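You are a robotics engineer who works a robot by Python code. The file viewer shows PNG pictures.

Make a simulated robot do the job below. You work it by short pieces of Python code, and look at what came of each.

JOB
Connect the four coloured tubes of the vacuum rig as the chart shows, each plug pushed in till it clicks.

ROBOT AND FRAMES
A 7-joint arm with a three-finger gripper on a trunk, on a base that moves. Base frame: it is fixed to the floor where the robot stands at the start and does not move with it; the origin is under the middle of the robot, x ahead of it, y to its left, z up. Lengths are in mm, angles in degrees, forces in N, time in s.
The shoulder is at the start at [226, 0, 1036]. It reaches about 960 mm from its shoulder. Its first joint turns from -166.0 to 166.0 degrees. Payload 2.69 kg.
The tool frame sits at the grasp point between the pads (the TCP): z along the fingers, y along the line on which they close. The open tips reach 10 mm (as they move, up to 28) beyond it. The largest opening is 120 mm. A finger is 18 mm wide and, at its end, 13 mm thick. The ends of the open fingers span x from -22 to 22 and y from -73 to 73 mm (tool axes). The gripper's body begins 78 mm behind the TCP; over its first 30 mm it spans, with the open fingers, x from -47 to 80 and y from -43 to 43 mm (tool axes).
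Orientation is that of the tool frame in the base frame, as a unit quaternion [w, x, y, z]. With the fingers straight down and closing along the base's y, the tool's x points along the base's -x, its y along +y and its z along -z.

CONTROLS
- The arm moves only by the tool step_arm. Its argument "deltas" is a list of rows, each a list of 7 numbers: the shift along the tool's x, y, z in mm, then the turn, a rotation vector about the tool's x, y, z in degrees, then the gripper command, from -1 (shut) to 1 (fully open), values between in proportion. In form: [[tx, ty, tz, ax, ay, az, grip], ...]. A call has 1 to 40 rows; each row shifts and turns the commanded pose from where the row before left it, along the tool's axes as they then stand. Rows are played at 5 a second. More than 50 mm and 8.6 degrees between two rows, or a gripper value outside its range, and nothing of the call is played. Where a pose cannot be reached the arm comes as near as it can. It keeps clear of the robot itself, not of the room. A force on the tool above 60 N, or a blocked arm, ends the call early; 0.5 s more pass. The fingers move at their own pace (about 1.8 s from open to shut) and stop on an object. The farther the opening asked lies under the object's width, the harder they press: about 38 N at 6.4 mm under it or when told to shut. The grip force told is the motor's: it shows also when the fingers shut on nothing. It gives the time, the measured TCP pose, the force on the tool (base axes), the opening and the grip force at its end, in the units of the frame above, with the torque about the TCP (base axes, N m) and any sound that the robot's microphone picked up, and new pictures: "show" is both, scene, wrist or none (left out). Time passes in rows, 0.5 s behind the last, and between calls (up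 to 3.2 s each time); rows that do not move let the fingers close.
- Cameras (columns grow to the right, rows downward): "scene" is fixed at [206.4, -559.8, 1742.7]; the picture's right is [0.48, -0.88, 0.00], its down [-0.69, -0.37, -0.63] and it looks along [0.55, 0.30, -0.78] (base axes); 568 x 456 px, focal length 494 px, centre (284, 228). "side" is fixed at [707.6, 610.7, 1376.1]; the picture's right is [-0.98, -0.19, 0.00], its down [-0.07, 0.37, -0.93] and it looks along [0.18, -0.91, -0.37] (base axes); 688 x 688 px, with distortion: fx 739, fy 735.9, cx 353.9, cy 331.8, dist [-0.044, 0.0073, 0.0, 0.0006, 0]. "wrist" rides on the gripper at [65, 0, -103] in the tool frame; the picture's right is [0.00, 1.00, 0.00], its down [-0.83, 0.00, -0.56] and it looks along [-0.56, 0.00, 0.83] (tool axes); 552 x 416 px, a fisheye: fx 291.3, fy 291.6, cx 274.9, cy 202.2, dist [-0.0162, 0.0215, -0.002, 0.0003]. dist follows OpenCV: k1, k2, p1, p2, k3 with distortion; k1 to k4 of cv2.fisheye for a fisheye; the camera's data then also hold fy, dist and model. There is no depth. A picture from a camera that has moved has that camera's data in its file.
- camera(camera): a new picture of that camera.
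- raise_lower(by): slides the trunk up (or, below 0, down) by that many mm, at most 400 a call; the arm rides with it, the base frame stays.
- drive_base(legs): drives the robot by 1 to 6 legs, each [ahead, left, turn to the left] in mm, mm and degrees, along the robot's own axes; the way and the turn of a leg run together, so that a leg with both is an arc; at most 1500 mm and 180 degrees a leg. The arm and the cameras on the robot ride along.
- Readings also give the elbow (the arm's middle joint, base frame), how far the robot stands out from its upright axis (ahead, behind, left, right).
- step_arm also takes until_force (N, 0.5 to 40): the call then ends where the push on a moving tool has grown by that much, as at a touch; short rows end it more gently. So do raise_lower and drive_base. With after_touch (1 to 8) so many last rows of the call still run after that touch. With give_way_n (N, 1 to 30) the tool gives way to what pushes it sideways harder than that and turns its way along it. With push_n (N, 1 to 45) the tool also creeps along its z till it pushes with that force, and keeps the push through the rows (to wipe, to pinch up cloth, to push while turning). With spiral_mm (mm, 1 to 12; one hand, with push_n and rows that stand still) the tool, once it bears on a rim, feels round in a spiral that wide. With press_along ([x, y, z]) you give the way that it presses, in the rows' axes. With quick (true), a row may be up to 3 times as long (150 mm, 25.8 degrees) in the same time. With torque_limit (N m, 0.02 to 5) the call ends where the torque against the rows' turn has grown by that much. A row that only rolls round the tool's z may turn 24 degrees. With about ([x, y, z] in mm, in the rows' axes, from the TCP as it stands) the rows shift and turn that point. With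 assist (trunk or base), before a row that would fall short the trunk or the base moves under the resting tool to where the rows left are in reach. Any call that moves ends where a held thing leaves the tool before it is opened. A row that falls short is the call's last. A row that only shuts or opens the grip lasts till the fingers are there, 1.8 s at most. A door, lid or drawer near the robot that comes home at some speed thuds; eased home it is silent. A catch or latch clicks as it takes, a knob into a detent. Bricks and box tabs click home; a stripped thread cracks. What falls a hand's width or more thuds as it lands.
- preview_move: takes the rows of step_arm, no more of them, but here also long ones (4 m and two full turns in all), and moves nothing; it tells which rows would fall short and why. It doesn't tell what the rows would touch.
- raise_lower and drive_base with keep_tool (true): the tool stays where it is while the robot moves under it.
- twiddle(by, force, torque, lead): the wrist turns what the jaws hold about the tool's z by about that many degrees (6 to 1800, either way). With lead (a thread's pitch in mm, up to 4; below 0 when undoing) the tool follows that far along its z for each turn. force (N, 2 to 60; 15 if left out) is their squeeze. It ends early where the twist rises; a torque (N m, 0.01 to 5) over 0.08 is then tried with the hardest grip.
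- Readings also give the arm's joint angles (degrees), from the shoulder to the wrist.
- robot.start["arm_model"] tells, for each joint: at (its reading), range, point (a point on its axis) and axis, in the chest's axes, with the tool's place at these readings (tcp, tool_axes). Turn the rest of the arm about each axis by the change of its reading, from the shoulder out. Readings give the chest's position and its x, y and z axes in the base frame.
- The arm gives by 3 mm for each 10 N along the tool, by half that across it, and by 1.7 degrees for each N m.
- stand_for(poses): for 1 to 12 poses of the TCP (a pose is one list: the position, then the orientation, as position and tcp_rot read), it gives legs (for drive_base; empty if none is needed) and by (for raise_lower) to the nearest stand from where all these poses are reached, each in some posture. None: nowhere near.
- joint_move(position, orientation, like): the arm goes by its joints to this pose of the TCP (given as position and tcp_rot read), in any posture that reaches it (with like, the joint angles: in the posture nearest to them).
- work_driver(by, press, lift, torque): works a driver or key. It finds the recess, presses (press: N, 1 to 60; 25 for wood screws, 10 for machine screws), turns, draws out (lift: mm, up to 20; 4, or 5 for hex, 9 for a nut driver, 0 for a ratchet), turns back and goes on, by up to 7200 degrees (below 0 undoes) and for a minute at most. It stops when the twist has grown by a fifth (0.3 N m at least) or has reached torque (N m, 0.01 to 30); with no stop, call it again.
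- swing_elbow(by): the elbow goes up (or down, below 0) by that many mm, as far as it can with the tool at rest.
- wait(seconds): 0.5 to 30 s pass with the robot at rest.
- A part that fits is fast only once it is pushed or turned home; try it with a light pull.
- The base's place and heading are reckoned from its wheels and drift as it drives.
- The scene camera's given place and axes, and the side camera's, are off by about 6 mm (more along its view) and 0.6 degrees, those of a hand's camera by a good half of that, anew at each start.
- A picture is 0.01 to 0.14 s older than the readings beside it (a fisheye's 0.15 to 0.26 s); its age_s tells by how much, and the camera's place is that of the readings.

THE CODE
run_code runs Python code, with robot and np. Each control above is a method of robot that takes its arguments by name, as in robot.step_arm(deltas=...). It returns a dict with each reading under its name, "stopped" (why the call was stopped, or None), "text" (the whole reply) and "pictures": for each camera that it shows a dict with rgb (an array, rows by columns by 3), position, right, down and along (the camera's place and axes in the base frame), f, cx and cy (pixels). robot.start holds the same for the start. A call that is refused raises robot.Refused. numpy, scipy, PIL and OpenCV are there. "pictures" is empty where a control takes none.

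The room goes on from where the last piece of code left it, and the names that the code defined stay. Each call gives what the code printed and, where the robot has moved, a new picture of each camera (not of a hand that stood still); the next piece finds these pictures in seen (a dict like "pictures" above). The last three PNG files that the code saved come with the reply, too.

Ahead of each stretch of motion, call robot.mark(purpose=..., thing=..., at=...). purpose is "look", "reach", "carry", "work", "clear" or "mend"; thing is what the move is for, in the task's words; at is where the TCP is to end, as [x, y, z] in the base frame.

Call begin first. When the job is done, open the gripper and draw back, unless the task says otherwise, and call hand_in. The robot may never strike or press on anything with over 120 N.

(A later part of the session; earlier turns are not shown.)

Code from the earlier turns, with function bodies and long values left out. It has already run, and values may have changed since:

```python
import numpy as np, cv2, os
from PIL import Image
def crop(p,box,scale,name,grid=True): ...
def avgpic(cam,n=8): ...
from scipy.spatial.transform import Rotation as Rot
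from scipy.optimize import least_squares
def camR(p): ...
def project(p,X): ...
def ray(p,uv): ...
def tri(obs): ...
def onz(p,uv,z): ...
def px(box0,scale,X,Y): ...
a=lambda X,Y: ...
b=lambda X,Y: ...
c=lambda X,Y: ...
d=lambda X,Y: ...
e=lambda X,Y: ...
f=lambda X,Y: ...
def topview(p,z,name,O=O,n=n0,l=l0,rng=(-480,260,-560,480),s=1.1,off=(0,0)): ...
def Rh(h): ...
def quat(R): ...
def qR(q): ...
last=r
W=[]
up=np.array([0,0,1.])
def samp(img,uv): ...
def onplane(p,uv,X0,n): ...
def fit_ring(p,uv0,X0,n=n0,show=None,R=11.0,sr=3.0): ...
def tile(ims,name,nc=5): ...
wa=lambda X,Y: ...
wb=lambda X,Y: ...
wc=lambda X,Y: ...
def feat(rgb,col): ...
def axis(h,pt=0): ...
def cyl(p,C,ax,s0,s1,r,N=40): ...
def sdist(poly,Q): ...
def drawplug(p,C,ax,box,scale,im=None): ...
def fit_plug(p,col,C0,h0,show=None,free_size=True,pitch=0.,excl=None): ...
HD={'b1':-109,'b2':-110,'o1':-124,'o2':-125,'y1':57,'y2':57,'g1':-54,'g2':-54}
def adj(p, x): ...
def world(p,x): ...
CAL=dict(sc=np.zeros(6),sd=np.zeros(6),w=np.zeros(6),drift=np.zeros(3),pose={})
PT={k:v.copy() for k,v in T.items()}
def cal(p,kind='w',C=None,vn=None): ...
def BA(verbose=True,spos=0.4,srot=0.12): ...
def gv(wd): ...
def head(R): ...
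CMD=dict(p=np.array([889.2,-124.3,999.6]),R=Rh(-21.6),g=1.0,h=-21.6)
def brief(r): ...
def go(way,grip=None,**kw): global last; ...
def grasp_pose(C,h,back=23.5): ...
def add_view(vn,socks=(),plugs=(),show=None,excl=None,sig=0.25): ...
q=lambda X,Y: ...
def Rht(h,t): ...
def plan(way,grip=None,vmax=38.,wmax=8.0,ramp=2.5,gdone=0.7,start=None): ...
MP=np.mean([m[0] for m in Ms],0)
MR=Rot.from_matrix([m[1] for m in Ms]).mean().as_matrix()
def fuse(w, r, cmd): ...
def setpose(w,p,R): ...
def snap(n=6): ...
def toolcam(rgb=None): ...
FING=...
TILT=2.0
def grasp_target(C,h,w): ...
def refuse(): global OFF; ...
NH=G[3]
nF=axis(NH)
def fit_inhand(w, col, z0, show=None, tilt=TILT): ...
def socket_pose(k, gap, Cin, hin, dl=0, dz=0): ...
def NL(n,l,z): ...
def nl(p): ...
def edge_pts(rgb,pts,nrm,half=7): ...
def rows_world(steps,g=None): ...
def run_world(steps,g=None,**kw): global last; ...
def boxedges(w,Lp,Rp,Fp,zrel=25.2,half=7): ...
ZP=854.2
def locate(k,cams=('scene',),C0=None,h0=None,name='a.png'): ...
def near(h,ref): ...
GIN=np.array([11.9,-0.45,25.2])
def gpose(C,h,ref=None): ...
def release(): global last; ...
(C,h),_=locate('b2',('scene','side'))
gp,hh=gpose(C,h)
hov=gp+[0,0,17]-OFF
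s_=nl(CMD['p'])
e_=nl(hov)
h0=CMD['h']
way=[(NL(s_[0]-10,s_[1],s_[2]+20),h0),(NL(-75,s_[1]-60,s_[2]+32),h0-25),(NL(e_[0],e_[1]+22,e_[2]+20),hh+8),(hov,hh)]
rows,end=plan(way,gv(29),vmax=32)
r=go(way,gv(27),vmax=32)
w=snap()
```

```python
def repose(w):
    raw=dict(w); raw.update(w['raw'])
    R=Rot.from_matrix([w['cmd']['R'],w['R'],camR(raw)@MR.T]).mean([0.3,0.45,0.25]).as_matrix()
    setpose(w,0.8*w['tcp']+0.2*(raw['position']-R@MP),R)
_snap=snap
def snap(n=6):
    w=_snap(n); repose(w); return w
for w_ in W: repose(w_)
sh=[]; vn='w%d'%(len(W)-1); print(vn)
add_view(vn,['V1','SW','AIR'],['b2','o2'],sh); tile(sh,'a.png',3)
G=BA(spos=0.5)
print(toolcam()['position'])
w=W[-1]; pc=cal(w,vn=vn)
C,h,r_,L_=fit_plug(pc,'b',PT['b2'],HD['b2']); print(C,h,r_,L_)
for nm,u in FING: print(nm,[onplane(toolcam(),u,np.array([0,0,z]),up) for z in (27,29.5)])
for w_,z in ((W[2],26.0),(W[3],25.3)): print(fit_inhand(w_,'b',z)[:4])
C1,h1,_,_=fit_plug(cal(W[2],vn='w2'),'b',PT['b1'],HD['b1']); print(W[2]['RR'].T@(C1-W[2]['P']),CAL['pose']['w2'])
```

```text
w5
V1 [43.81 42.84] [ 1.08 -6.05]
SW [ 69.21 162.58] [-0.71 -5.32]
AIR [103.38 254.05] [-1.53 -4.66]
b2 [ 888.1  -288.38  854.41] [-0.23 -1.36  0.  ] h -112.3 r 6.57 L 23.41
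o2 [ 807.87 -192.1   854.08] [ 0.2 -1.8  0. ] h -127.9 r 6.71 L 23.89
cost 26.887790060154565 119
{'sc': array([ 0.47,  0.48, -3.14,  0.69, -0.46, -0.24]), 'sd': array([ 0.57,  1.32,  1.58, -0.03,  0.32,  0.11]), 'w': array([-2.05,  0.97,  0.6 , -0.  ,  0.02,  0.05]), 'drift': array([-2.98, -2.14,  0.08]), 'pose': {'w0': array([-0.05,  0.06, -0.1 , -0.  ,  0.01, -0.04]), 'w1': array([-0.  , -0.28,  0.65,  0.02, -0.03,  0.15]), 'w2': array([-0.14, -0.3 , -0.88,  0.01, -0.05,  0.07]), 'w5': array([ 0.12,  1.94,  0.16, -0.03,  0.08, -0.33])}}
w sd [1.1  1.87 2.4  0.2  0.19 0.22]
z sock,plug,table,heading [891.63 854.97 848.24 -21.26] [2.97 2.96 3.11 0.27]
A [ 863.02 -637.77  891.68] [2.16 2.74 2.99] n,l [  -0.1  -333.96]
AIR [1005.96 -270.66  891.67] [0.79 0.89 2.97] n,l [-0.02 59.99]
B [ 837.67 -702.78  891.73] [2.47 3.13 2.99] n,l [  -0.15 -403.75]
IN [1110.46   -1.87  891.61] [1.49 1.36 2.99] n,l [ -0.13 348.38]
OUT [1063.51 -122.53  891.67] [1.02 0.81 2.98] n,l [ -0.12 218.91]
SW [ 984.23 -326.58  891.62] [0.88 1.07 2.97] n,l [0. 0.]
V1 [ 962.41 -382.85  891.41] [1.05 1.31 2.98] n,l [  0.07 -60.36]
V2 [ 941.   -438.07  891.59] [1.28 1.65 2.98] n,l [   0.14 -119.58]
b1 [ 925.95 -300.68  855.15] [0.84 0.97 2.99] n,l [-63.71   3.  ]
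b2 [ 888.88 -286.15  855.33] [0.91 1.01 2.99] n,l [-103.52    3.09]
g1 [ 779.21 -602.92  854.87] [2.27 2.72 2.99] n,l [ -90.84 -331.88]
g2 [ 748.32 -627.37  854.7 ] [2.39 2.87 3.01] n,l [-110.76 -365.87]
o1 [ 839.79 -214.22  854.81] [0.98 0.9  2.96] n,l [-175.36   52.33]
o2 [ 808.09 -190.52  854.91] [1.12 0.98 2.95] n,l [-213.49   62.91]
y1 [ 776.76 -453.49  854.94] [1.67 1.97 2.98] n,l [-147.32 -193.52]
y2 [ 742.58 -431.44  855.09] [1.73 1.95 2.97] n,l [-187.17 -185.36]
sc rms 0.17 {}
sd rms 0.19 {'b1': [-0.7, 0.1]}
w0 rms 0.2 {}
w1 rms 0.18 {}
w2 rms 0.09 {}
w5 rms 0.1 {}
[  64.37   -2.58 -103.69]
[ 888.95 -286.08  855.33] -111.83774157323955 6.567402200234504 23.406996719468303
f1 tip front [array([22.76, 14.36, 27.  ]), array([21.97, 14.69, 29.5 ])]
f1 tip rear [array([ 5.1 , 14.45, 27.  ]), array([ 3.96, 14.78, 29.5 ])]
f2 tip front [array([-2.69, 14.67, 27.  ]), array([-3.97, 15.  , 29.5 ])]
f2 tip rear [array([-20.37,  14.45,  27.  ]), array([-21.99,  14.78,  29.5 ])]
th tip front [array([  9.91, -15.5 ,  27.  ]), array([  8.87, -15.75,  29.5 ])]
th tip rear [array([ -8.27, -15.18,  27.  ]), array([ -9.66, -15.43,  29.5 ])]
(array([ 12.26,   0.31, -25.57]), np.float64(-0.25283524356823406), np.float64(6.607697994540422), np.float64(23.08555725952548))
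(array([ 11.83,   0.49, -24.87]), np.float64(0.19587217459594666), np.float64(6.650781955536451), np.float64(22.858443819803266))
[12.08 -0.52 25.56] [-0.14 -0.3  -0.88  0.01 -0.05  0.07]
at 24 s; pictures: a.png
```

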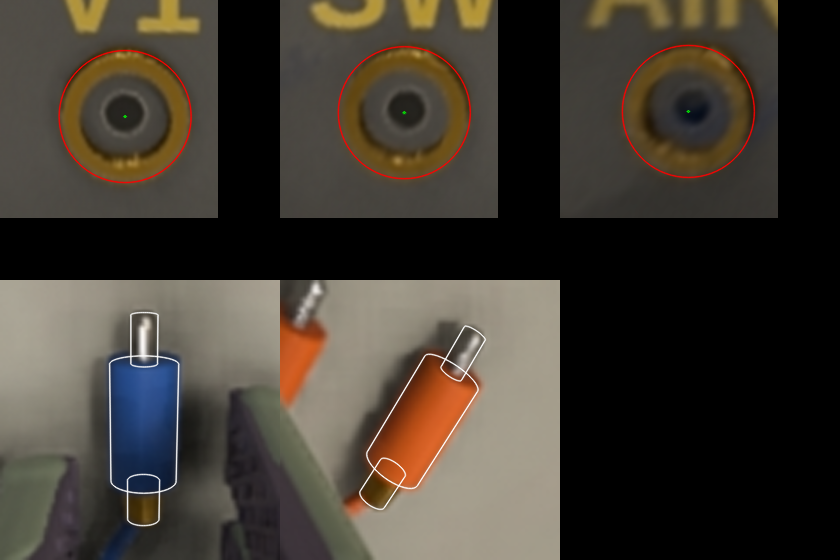

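```python
ZP=855.0; NH=G[3]; nF=axis(NH); lF=axis(NH+90)
GIN=np.array([11.4,-0.45,25.2])
def tcp_of(pc):
    # tool pose that belongs to an adjusted camera
    tc=toolcam(); R=camR(pc)@camR(tc).T; return pc['position']-R@tc['position'],R
def grip_from(pc,C,h):
    P_,R_=tcp_of(pc)
    Rrel=CMD['R']@R_.T
    Cc=CMD['p']+Rrel@(C-P_); ac=Rrel@axis(h); hc=np.degrees(np.arctan2(ac[1],ac[0]))
    gp,hh=gpose(Cc,hc,CMD['h']); print('plug in tool',R_.T@(C-P_),'move',CMD['R'].T@(gp-CMD['p']),'turn',hh-CMD['h']); return gp,hh
def pick(gp,hh,col):
    global last
    d=gp-CMD['p']; mid=gp.copy(); mid[2]=CMD['p'][2]+0.45*d[2]
    rows,end=plan([(mid,hh),(gp,hh)],vmax=6,ramp=1.5)
    rows.append([0,0,0,0,0,0,-1.0]); end['g']=-1.0
    r=robot.step_arm(deltas=rows); last=r; CMD.update(end); brief(r)
    w=snap(); sh=[]; o=fit_inhand(w,col,25.2,sh); print('in hand',o[:4]); tile(sh,'a.png',1); crop(w,(190,60,380,230),5,'b.png'); return w,o
gp,hh=grip_from(pc,C,h)
w,o=pick(gp,hh,'b')
```

```text
plug in tool [10.6  -1.86 42.55] move [-0.8  -1.4  17.35] turn 0.031043726823838824
stopped: None | t 25.7 pos [894.8, -275.2, 879.0] head 67.98 tilt [-0.66 -1.69] F [-1.2, 0.1, -0.7] M [-0.04, -0.02, 0.03] open 13.9 grip 37.2 q [-65.5, 100.9, 85.4, 113.0, 76.8, 88.5, 42.5] elbow [741.3, 57.6, 1111.6] chest [366.9, -124.8, 1037.2]
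{"joints allow a turn about the tool's z of": [130.0, -220.0]}
cam-cmd [-0.71  0.7   0.5 ] [0.02 0.04 0.19] read-cmd [ 0.8  -0.28  1.27] [ 0.17 -0.09  0.2 ]
in hand (array([ 11.12,   0.11, -24.77]), np.float64(0.6889372753466019), np.float64(6.945391747643227), np.float64(22.481680352881394))
at 26 s; pictures: scene, wrist, side, a.png, b.png
```

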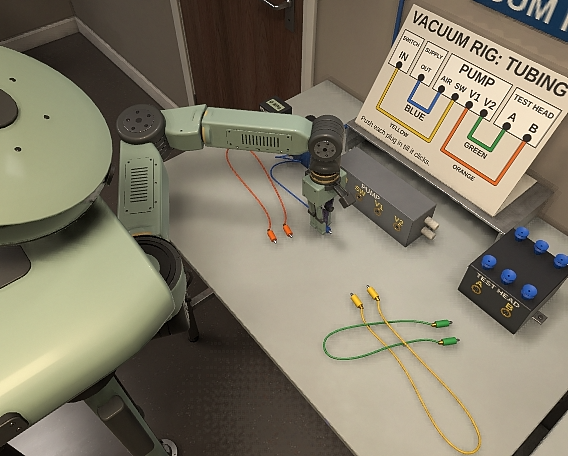

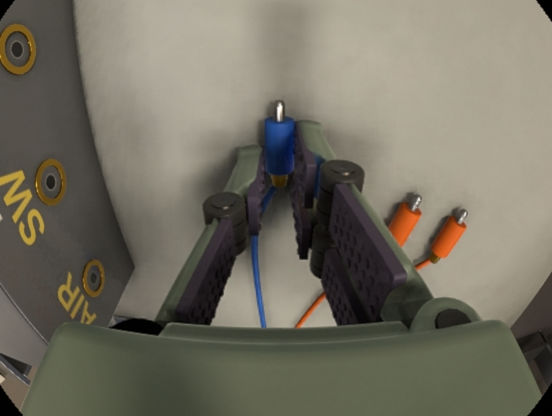

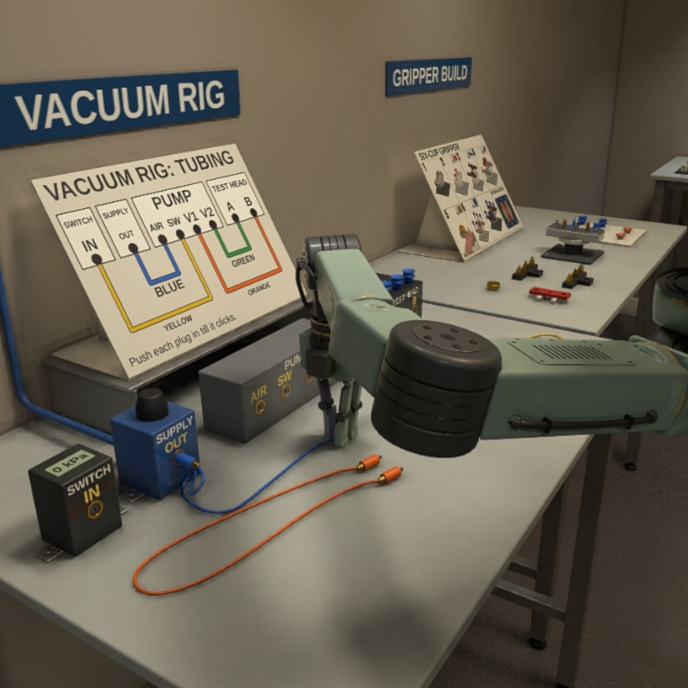

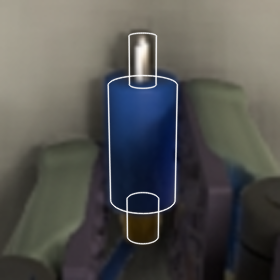

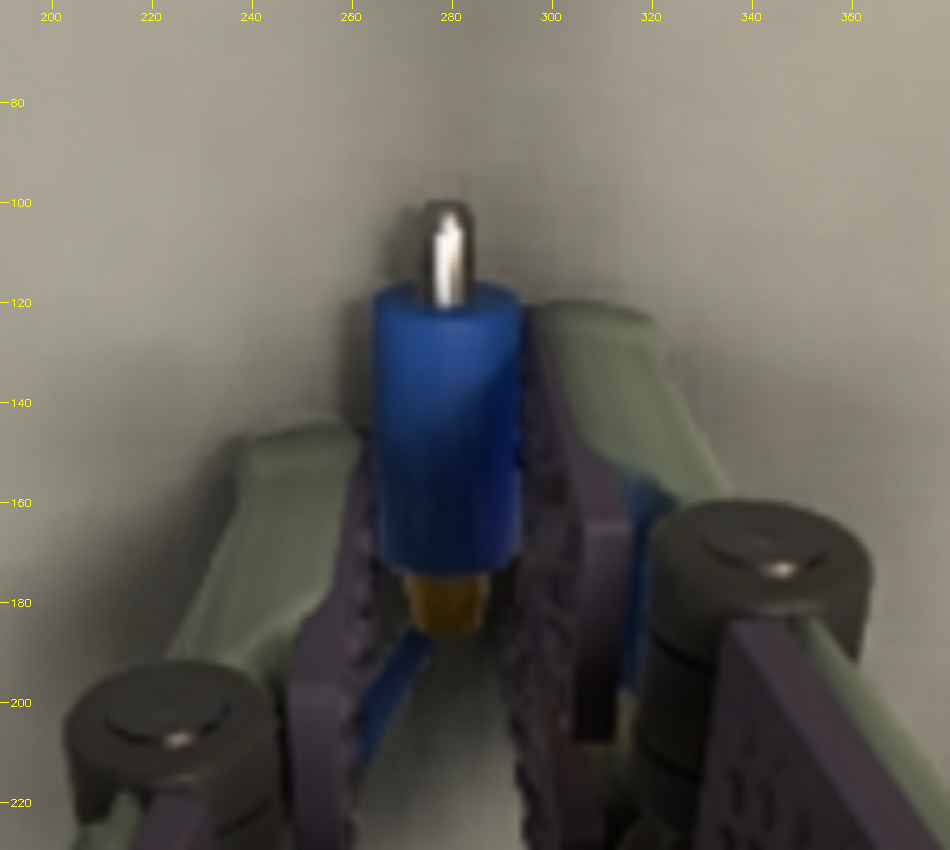

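```python
def pnp(w,socks=(),plugs=(),show=None):
    p=cal(w); obs=[]
    for k in socks: obs.append((PT[k],fit_ring(p,project(p,PT[k]),PT[k],show=show,sr=4),0.4))
    for k in plugs:
        C,h,_,_=fit_plug(p,k[0],PT[k],HD[k],show); obs.append((PT[k],project(p,C),0.6))
    def res(x):
        q_=adj(p,x); return np.r_[np.concatenate([(project(q_,X)-u)/s for X,u,s in obs]),x/[1.2,1.2,1.2,.15,.15,.15]]
    s=least_squares(res,np.zeros(6)); pc=adj(p,s.x); P_,R_=tcp_of(pc)
    print('pnp tcp',P_,'minus reading',nl(P_)-nl(w['tcp']),'res',s.fun[:2*len(obs)]); return pc
pc=pnp(w,['V1','SW','AIR'],['o2']); P_,R_=tcp_of(pc)
pc3=pnp(W[3],['V1','SW'],['o1','o2']); P3,R3=tcp_of(pc3)
def inhand_z(P_): return (P_[2]-ZP+11.4*np.sin(np.radians(TILT)))/np.cos(np.radians(TILT))
print('plug z in tool: first',inhand_z(P3),'second',inhand_z(P_))
C1,h1,_,_,_=fit_inhand(W[3],'b',inhand_z(P3)); Cin,hin,_,_,_=fit_inhand(w,'b',inhand_z(P_)); print(C1,h1,Cin,hin)
OFF=np.zeros(3)
f1,_=socket_pose('OUT',-9.5,C1+[0.3,0.1,0],0); print('map says seated',nl(f1),'reading was',nl(np.array([1041.15,-114.1,917.1])))
```

```text
pnp tcp [ 893.86 -275.34  878.52] minus reading [-0.83 -0.47 -0.48] res [-0.21 -0.27  0.6   0.08 -0.33  0.05 -0.17  0.09]
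pnp tcp [ 930.33 -289.04  879.08] minus reading [-0.18 -0.   -1.52] res [-0.42  0.08  0.58 -0.42 -0.14  0.16 -0.15  0.38]
plug z in tool: first 24.488335622850254 second 23.928770769194674
[ 12.14   0.5  -24.06] 0.1997054573414667 [ 11.6    0.14 -23.5 ] 0.666201145975517
map says seated [-24.55 218.31 915.73] reading was [-24.01 218.65 917.1 ]
at 26 s; pictures: none, as the robot has not moved
```

```python
hin=0.3; Cin=np.array([11.7,0.35,-23.6])
pre,hh=socket_pose('AIR',6,Cin,hin); pre_cmd=pre+(CMD['p']-P_)+up*0.3
h0=CMD['h']; s_=nl(CMD['p']); e_=nl(pre_cmd); print(s_,e_,'map',nl(pre))
way=[(NL(s_[0]-2,s_[1]+2,s_[2]+22),h0+8),(NL(-95,e_[1]-14,e_[2]+6),hh-32),(NL(e_[0]-18,e_[1]-1,e_[2]+1),hh-2),(pre_cmd,hh)]
rows,end=plan(way,vmax=26); print(len(rows),robot.preview_move(deltas=rows)['text'])
robot.mark(purpose='carry',thing='blue tube plug to PUMP AIR',at=[float(v) for v in pre])
r=go(way,vmax=26)
w=snap(); print('reading - map',nl(w['tcp'])-nl(pre)); sh=[]; print(fit_inhand(w,'b',24,sh)[:4])
crop(w,(0,0,552,300),2.2,'c.png')
sd2,_=avgpic('side',6); crop(sd2,(220,350,330,460),8,'b.png')
```

```text
[-102.82   15.42  877.73] [-39.25  60.14 914.79] map [-39.23  59.7  915.27]
15 every row is in reach
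stopped: None | t 29.1 pos [968.7, -256.1, 914.9] head 158.32 tilt [ 1.62 -0.66] F [0.7, -0.5, -1.0] M [-0.02, -0.01, 0.01] open 13.9 grip 37.8 q [-62.4, 108.6, 89.2, 99.0, 72.7, 86.4, -36.3] elbow [741.5, 33.7, 1151.6] chest [367.1, -124.8, 1037.3]
{"joints allow a turn about the tool's z of": [210.0, -140.0]}
rows 15 reading-cmd [-0.76  0.19  0.11]
cam-cmd [-2.8  -0.67 -1.05] [-0.05  0.04 -0.1 ] read-cmd [-0.76  0.19  0.11] [ 0.08  0.23 -0.11]
reading - map [-0.81  0.34 -0.37]
(array([ 11.04,   0.72, -23.57]), np.float64(-0.6084763757344661), np.float64(6.495945215932056), np.float64(22.048560066292158))
at 29 s; pictures: scene, wrist, side, c.png, b.png
```

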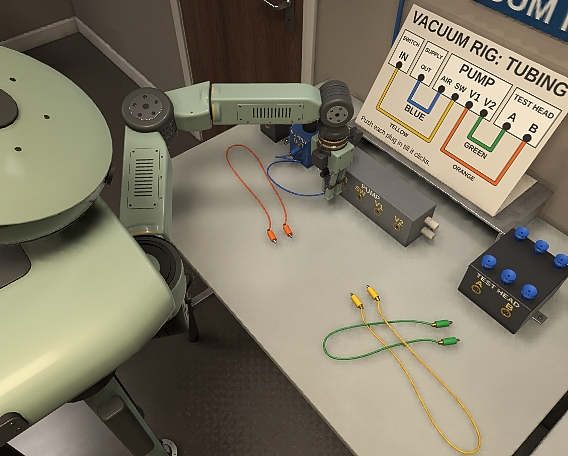

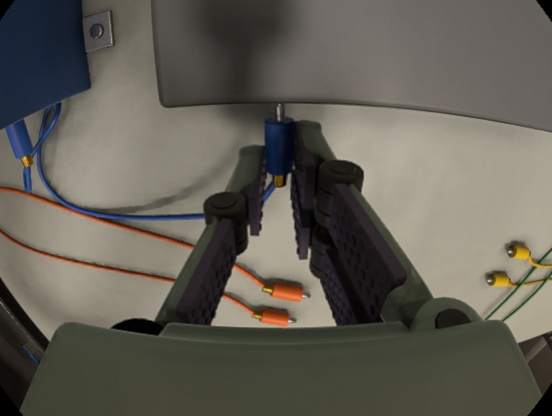

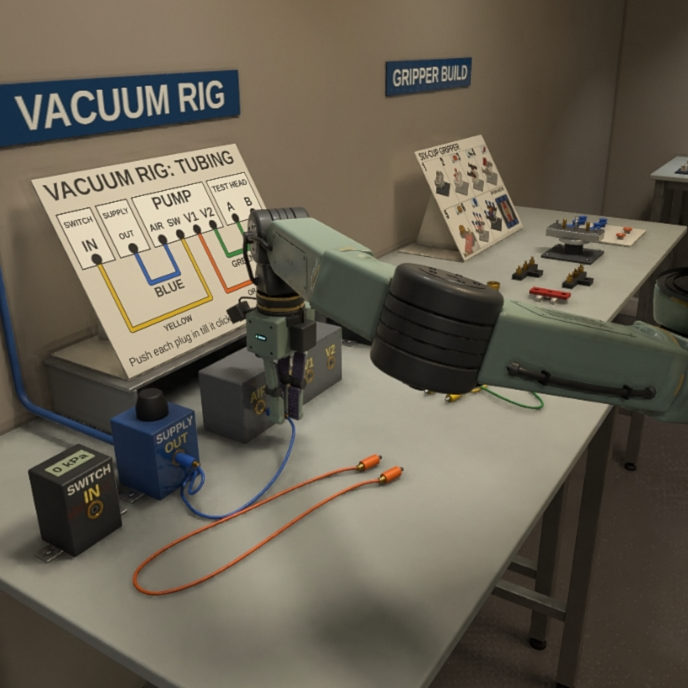

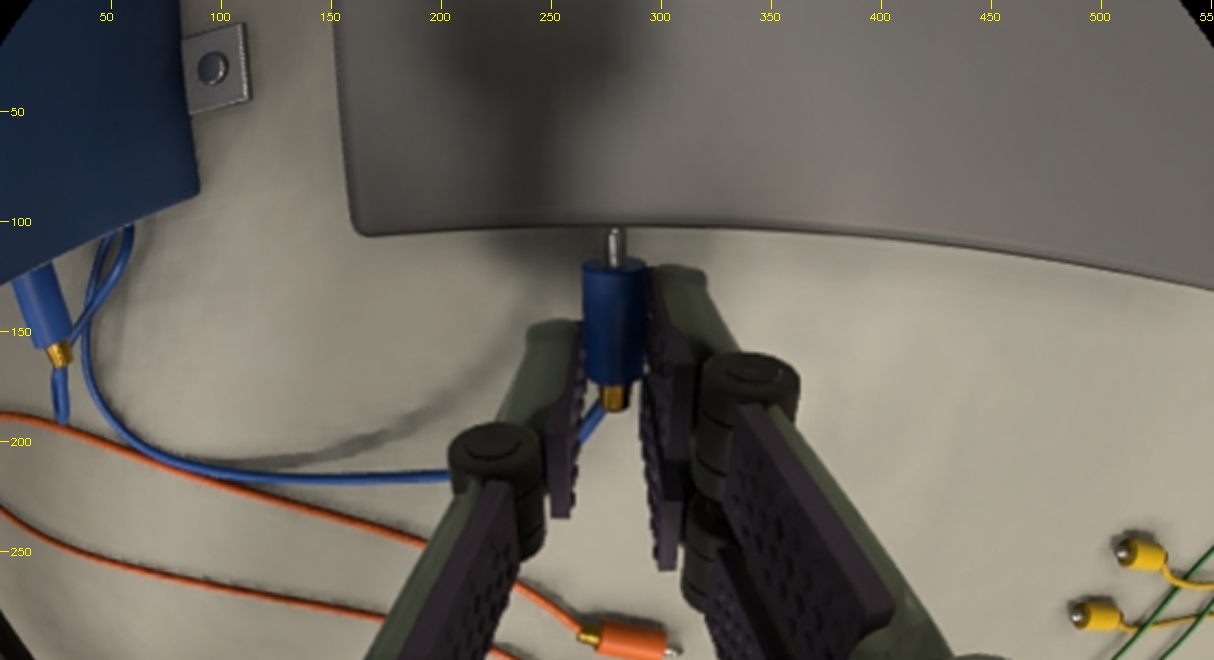

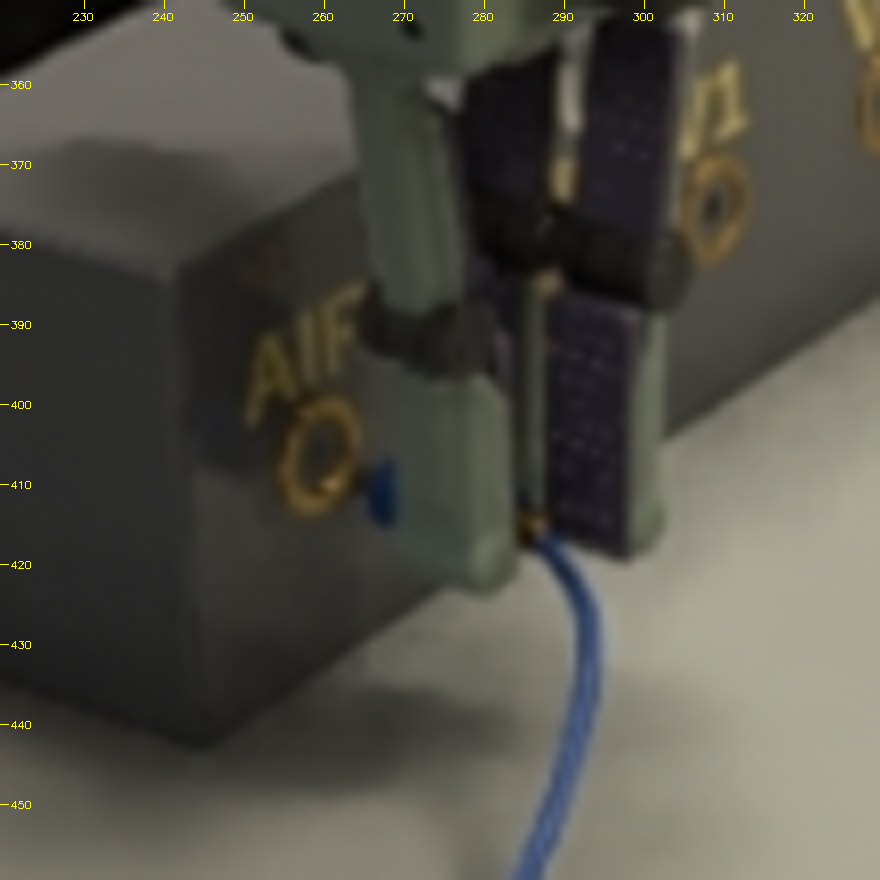

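```python
o=boxedges(w,[(153,20),(155,50),(157,75),(159,92)],[],[(180,106),(220,103),(245,102),(320,103),(380,107),(440,113),(500,122),(540,129)],25.7,5)
F3=o['F']; print('front slope deg',np.degrees(np.polyfit(F3[:,1],F3[:,0],1)[0]))
def side_overlay(Cin,hin,k,name='a.png',P_=None,half=30,sc=16):
    sd2,_=avgpic('side',8); ps=cal(sd2,'sd'); P_=np.array(last['position']) if P_ is None else P_
    Rz=Rot.from_euler('z',CMD['h']-180,degrees=True).as_matrix(); c=project(ps,P_+Rz@Cin).astype(int)
    box=(c[0]-half,c[1]-half+5,c[0]+half,c[1]+half-10); im=drawplug(ps,P_+Rz@Cin,Rz@axis(hin),box,sc)
    for X in [PT[k]]+[P_+CMD['R']@np.array(x) for x in [(-22,6.5,29.5),(9,-19.5,29.5),(-9,-19.5,29.5)]]:
        u=(project(ps,X)-box[:2]+0.5)*sc; cv2.circle(im,(int(u[0]),int(u[1])),3,(255,0,0),-1)
    Image.fromarray(im).save(name)
side_overlay(Cin,0,'AIR')
```

```text
L [36.39 36.31 36.24 36.18]
F [43.05 43.11 43.17 43.32 43.51 43.78 43.87 44.23]
front slope deg -0.516275728202704
at 29 s; pictures: a.png
```

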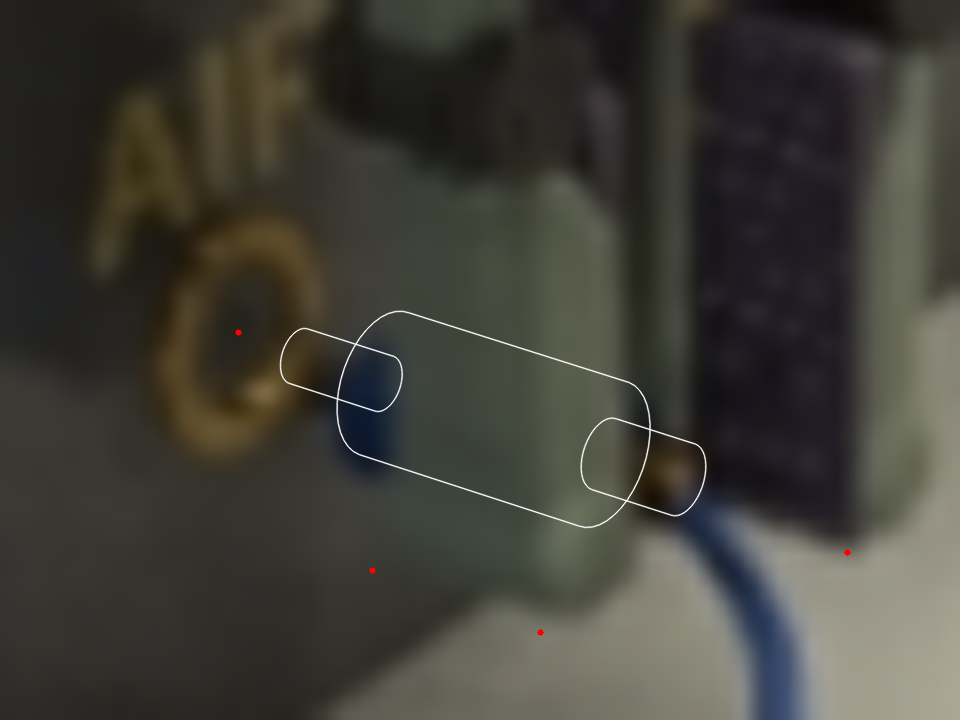

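```python
def gam(rgb,g=0.6): return (255*(rgb/255.)**g).astype(np.uint8)
ims=[]
for i in (3,4,6,7):
    im=cv2.resize(gam(W[i]['rgb'][90:200,258:300]),None,fx=8,fy=8,interpolation=cv2.INTER_CUBIC)
    for y in range(100,200,10): cv2.line(im,(0,int((y-90+.5)*8)),(30,int((y-90+.5)*8)),(255,255,0),1); cv2.putText(im,str(y),(2,int((y-90)*8)),0,0.4,(255,255,0),1)
    ims.append(im)
tile(ims,'a.png',4)
sd2,_=avgpic('side',20); crop(gam(sd2['rgb'],0.55),(245,390,310,432),18,'b.png')
sc2,_=avgpic('scene',20); crop(gam(sc2['rgb'],0.7),(310,160,370,215),16,'c.png')
```

```text
at 29 s; pictures: a.png, b.png, c.png
```

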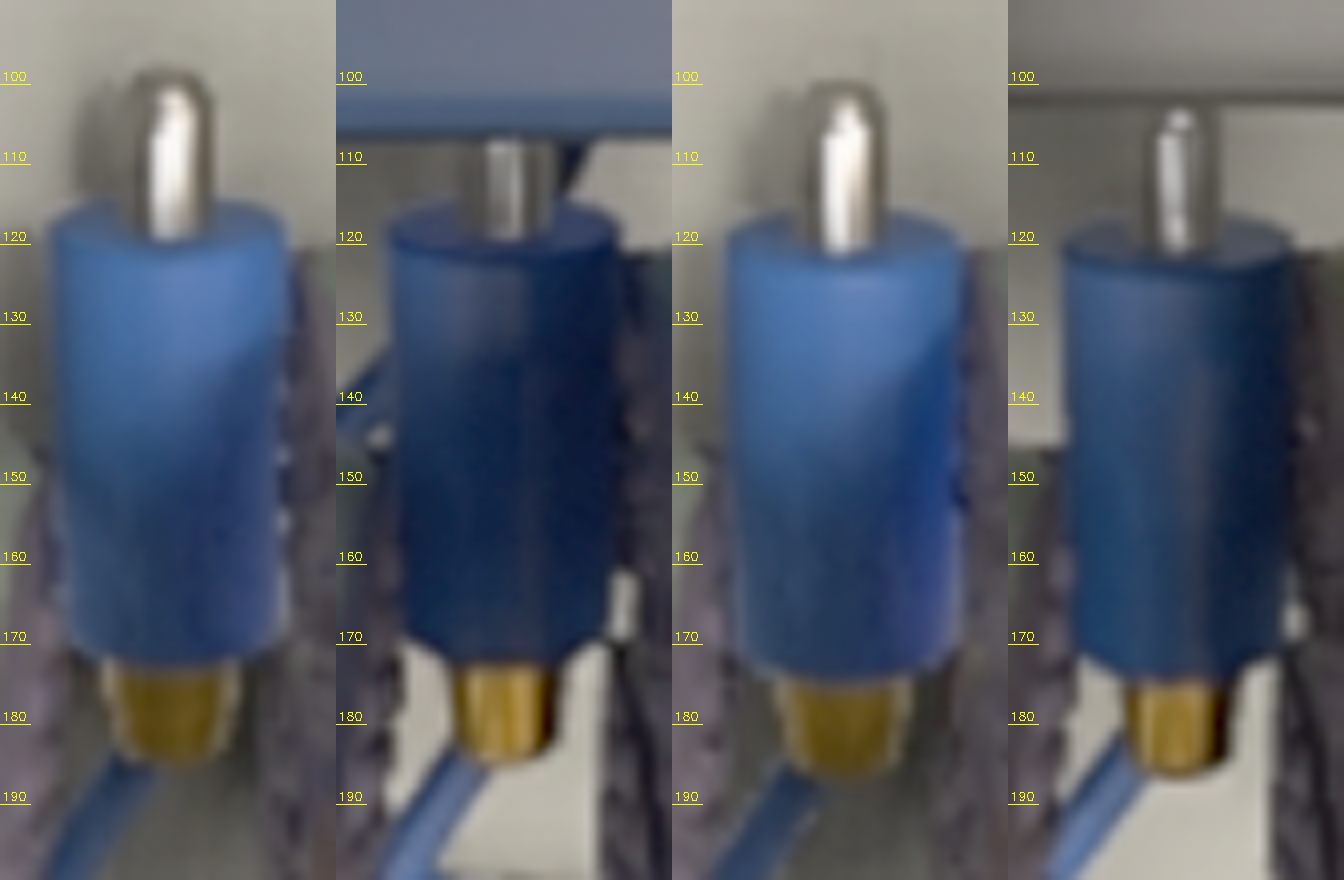

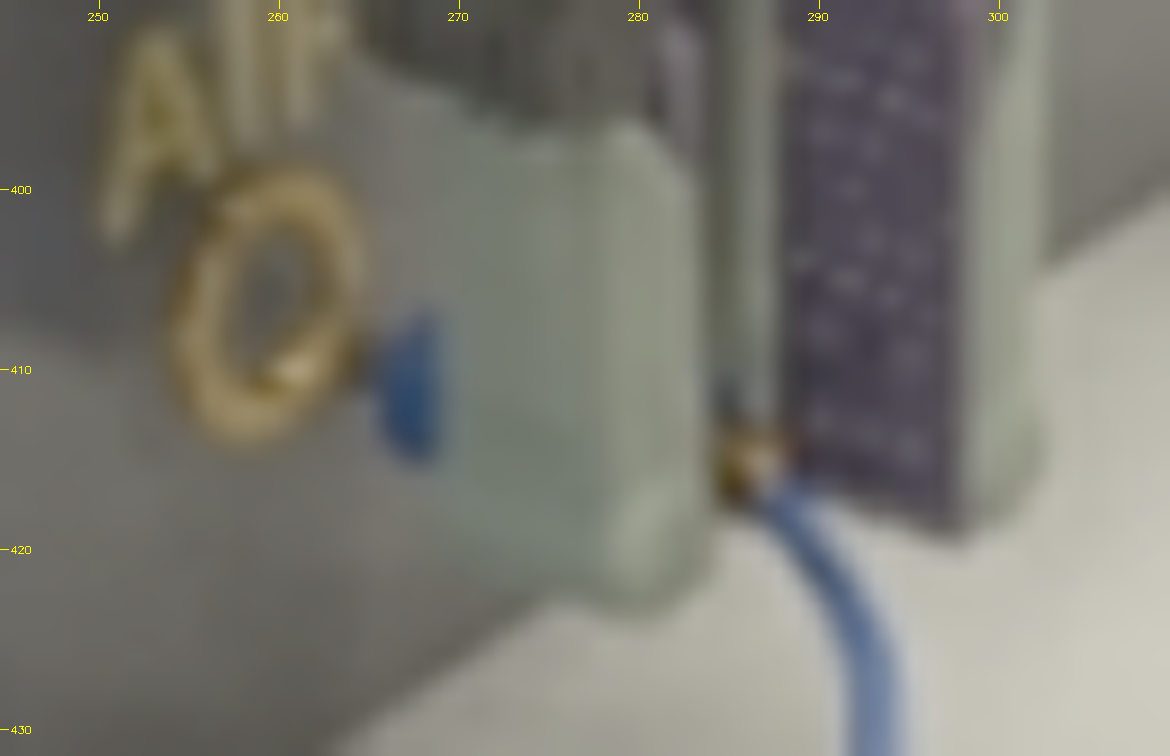

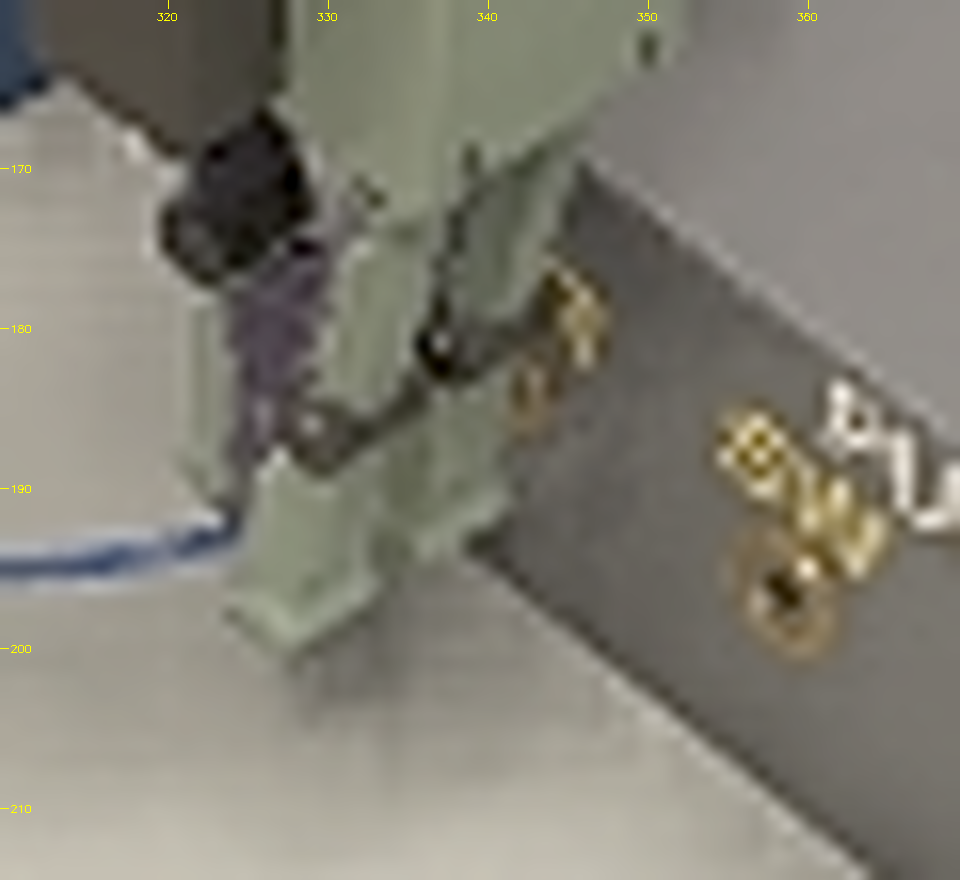

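```python
def insert(dl,dz,travel,over=3.0,name='',uf=14):
    a1=max(travel-9.5-3.5,2)
    steps=[nF*a1*0.4+lF*dl*0.6+up*dz*0.6,nF*a1*0.4+lF*dl*0.4+up*dz*0.4,nF*a1*0.2]
    rest=travel+over-a1; n=int(np.ceil(rest/1.3)); steps+=[nF*rest/n]*n
    robot.mark(purpose='work',thing=name,at=[float(v) for v in np.array(last['position'])+nF*travel+lF*dl+up*dz])
    s0=nl(np.array(last['position'])); r=run_world(steps,until_force=uf); print('moved',nl(np.array(r['position']))-s0); return r
r=insert(0.9,1.4,18.1,3.0,'blue tube plug into PUMP AIR')
w,_=avgpic('wrist',4)
o=boxedges(w,[(156,20),(160,70),(164,110),(168,140)],[],[(190,162),(220,161),(380,163),(440,166),(500,171)],24.1,6)
crop(w,(0,0,552,300),2.2,'c.png')
```

```text
stopped: None | t 32.5 pos [982.7, -262.1, 917.8] head 158.21 tilt [ 1.15 -0.69] F [-12.2, 2.5, -1.7] M [0.05, 0.29, -0.07] open 13.9 grip 37.2 q [-59.6, 108.2, 89.9, 94.3, 72.3, 87.6, -34.4] elbow [750.2, 21.2, 1150.7] chest [366.0, -124.2, 1037.5]
{"joints allow a turn about the tool's z of": [200.0, -140.0], 'heard': 'snap'}
nl [-24.81  59.53 917.8 ] F(n,l,z) [-12.28  -2.09  -1.7 ]
['heard: snap']
moved [15.22 -0.51  2.9 ]
L [35.66 35.52 35.3  35.18]
F [24.9  24.96 25.23 25.4  25.65]
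at 33 s; pictures: scene, wrist, side, c.png
```

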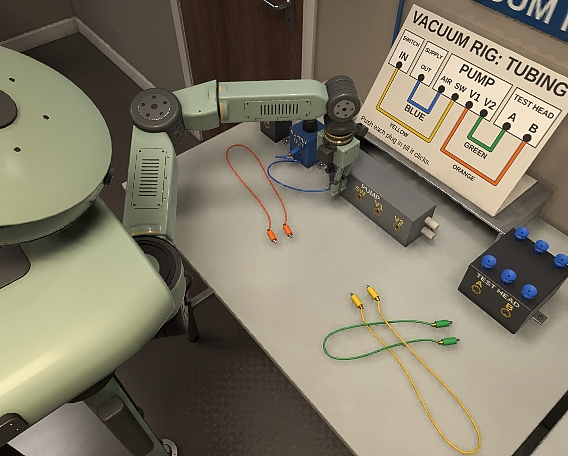

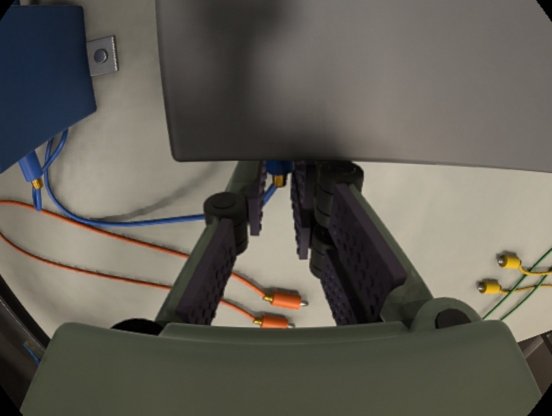

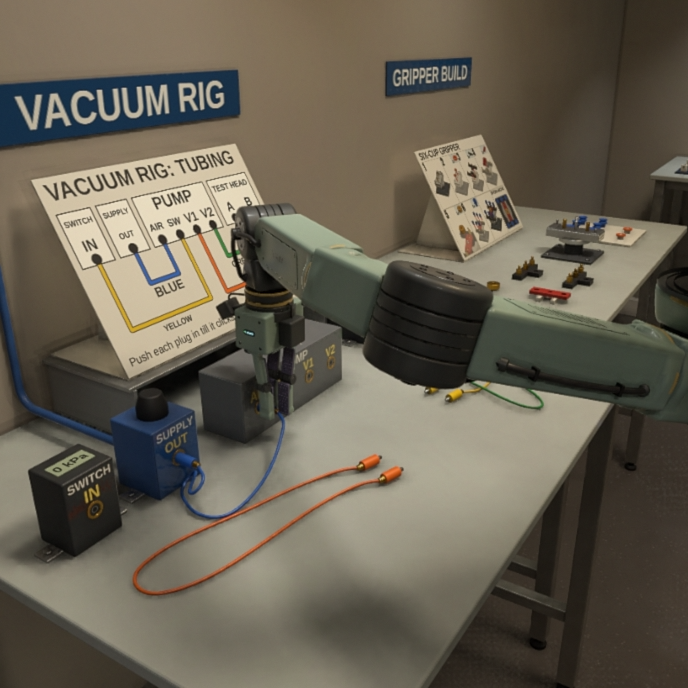

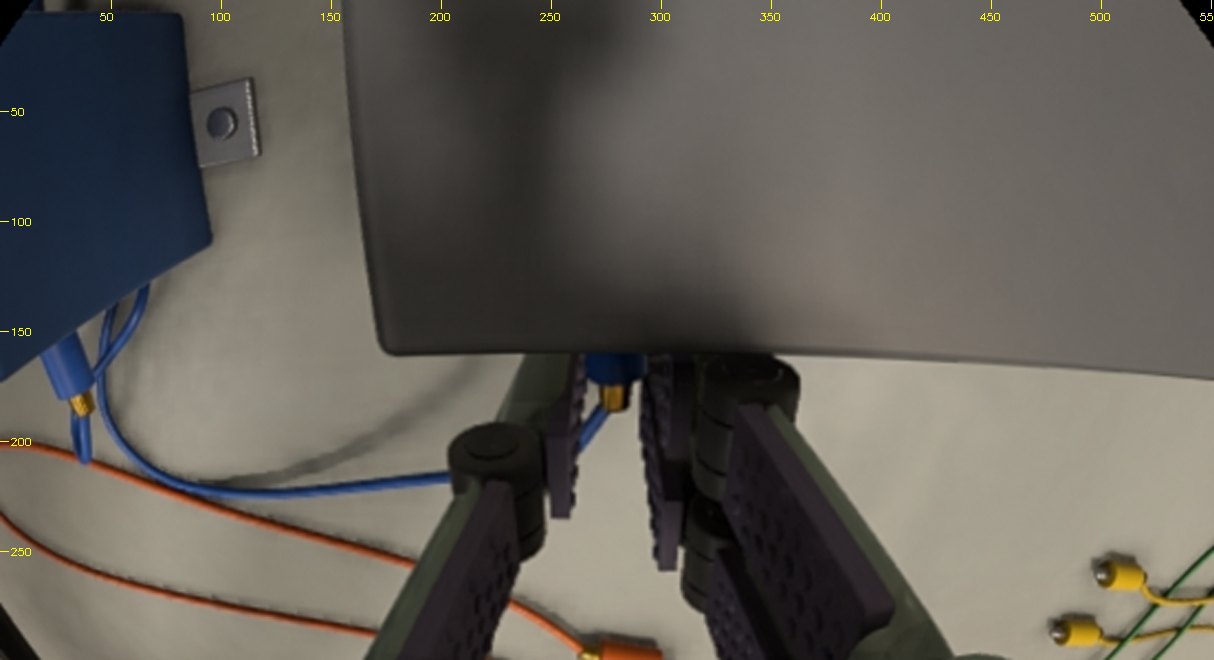

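```python
def pull(name,target=4.5):
    f=np.dot(last['ft_force'],nF); dist=(target-f)*0.39
    robot.mark(purpose='work',thing=name+', light pull',at=[float(v) for v in np.array(last['position'])-nF*0.5])
    r=run_world([-nF*dist*0.4,-nF*dist*0.35,-nF*dist*0.25,nF*0,nF*0]); print('dist',dist,'mean pull',np.dot(r['mean force'],nF)); return r
r=pull('blue tube plug in PUMP AIR')
w,_=avgpic('wrist',4)
o=boxedges(w,[(156,20),(160,70),(164,110),(168,140)],[],[(190,160),(220,159),(380,161),(440,164),(500,169)],24.1,6)
(C,h),=locate('y1')
```

```text
stopped: None | t 33.6 pos [982.4, -262.1, 917.3] head 158.33 tilt [ 1.92 -0.95] F [3.5, -4.6, -3.2] M [-0.08, -0.02, -0.06] open 13.9 grip 37.9 q [-60.3, 108.4, 89.6, 95.5, 72.8, 86.7, -35.1] elbow [748.6, 23.5, 1150.8] chest [368.5, -126.2, 1036.3]
{'mean force': [4.3, -4.41, -2.59], "joints allow a turn about the tool's z of": [210.0, -140.0]}
nl [-25.09  59.42 917.3 ] F(n,l,z) [ 4.93 -3.02 -3.2 ]
dist 6.542675652765237 mean pull 5.606594558733298
L [35.4  35.33 35.27 35.17]
F [24.94 24.96 25.15 25.24 25.34]
y1 scene [-147.25 -193.37  855.  ] h 78.3 r 6.9 L 23.7
at 34 s; pictures: scene, wrist, side, a.png
```

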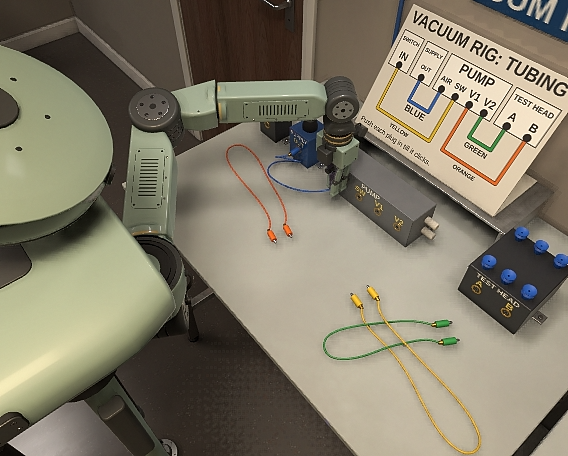

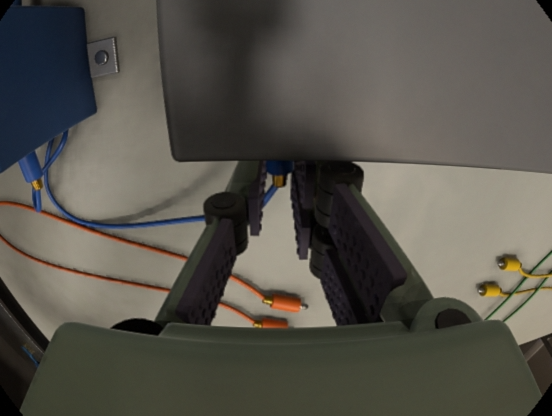

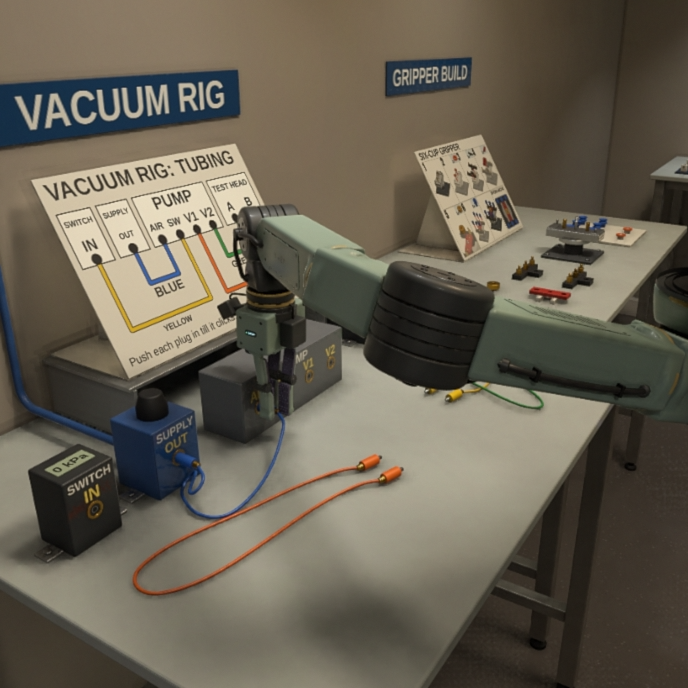

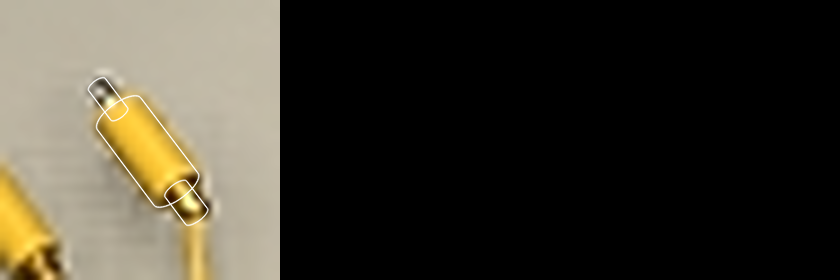

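```python
def leave_and_hover(C,h,way_fn,done,nxt,hz=17):
    gp,hh=gpose(C,h); hov=gp+[0,0,hz]
    s_=nl(np.array(last['position']))
    robot.mark(purpose='clear',thing=done,at=[float(v) for v in NL(s_[0]-10,s_[1],s_[2]+20)])
    release()
    CMD['p']=0.5*(CMD['p']+np.array(last['position'])); s_=nl(CMD['p']); e_=nl(hov); print(s_,e_,hh)
    way=way_fn(s_,e_,CMD['h'],hh)+[(hov,hh)]
    rows,end=plan(way,gv(27),vmax=34); tx=robot.preview_move(deltas=rows)['text']; print(len(rows),tx)
    if 'every row is in reach' not in tx: return None
    robot.mark(purpose='reach',thing=nxt,at=[float(v) for v in gp])
    r=go(way,gv(27),vmax=34)
    w=snap(); crop(w,(120,0,440,270),3.5,'c.png'); return w
w=leave_and_hover(C,h,lambda s_,e_,h0,hh:[(NL(s_[0]-10,s_[1],s_[2]+20),h0),(NL(-80,s_[1]-70,s_[2]+30),h0+24),(NL(e_[0]+3,e_[1]+22,e_[2]+20),hh-8)],'blue tube plug in PUMP AIR','yellow tube, first plug')
```

```text
stopped: None | t 34.8 pos [982.9, -261.4, 917.5] head 158.33 tilt [ 1.92 -0.95] F [0.2, 0.4, 0.6] M [-0.03, -0.02, 0.01] open 26.6 grip 0.0 q [-60.4, 108.3, 89.6, 95.5, 72.9, 86.7, -35.0] elbow [747.4, 25.3, 1147.7] chest [368.0, -125.8, 1036.4]
{'mean force': [0.2, -0.25, -0.02], "joints allow a turn about the tool's z of": [210.0, -140.0]}
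[-24.78  60.65 916.84] [-149.31 -205.47  896.79] 236.98964031610228
14 every row is in reach
stopped: None | t 38.1 pos [769.7, -463.7, 898.7] head -123.29 tilt [1.12 2.03] F [-0.6, -0.4, -0.4] M [-0.02, 0.02, -0.01] open 26.6 grip 0.1 q [-35.8, 111.7, 88.4, 115.1, 70.4, 84.5, -156.6] elbow [792.2, -113.7, 1167.8] chest [366.8, -125.1, 1035.5]
{"joints allow a turn about the tool's z of": [330.0, -20.0]}
rows 14 reading-cmd [-0.87  0.21  1.91]
cam-cmd [-1.82 -2.66  1.95] [ 0.37 -0.11 -0.34] read-cmd [-0.87  0.21  1.91] [ 0.36 -0.02 -0.27]
at 38 s; pictures: scene, wrist, side, c.png
```

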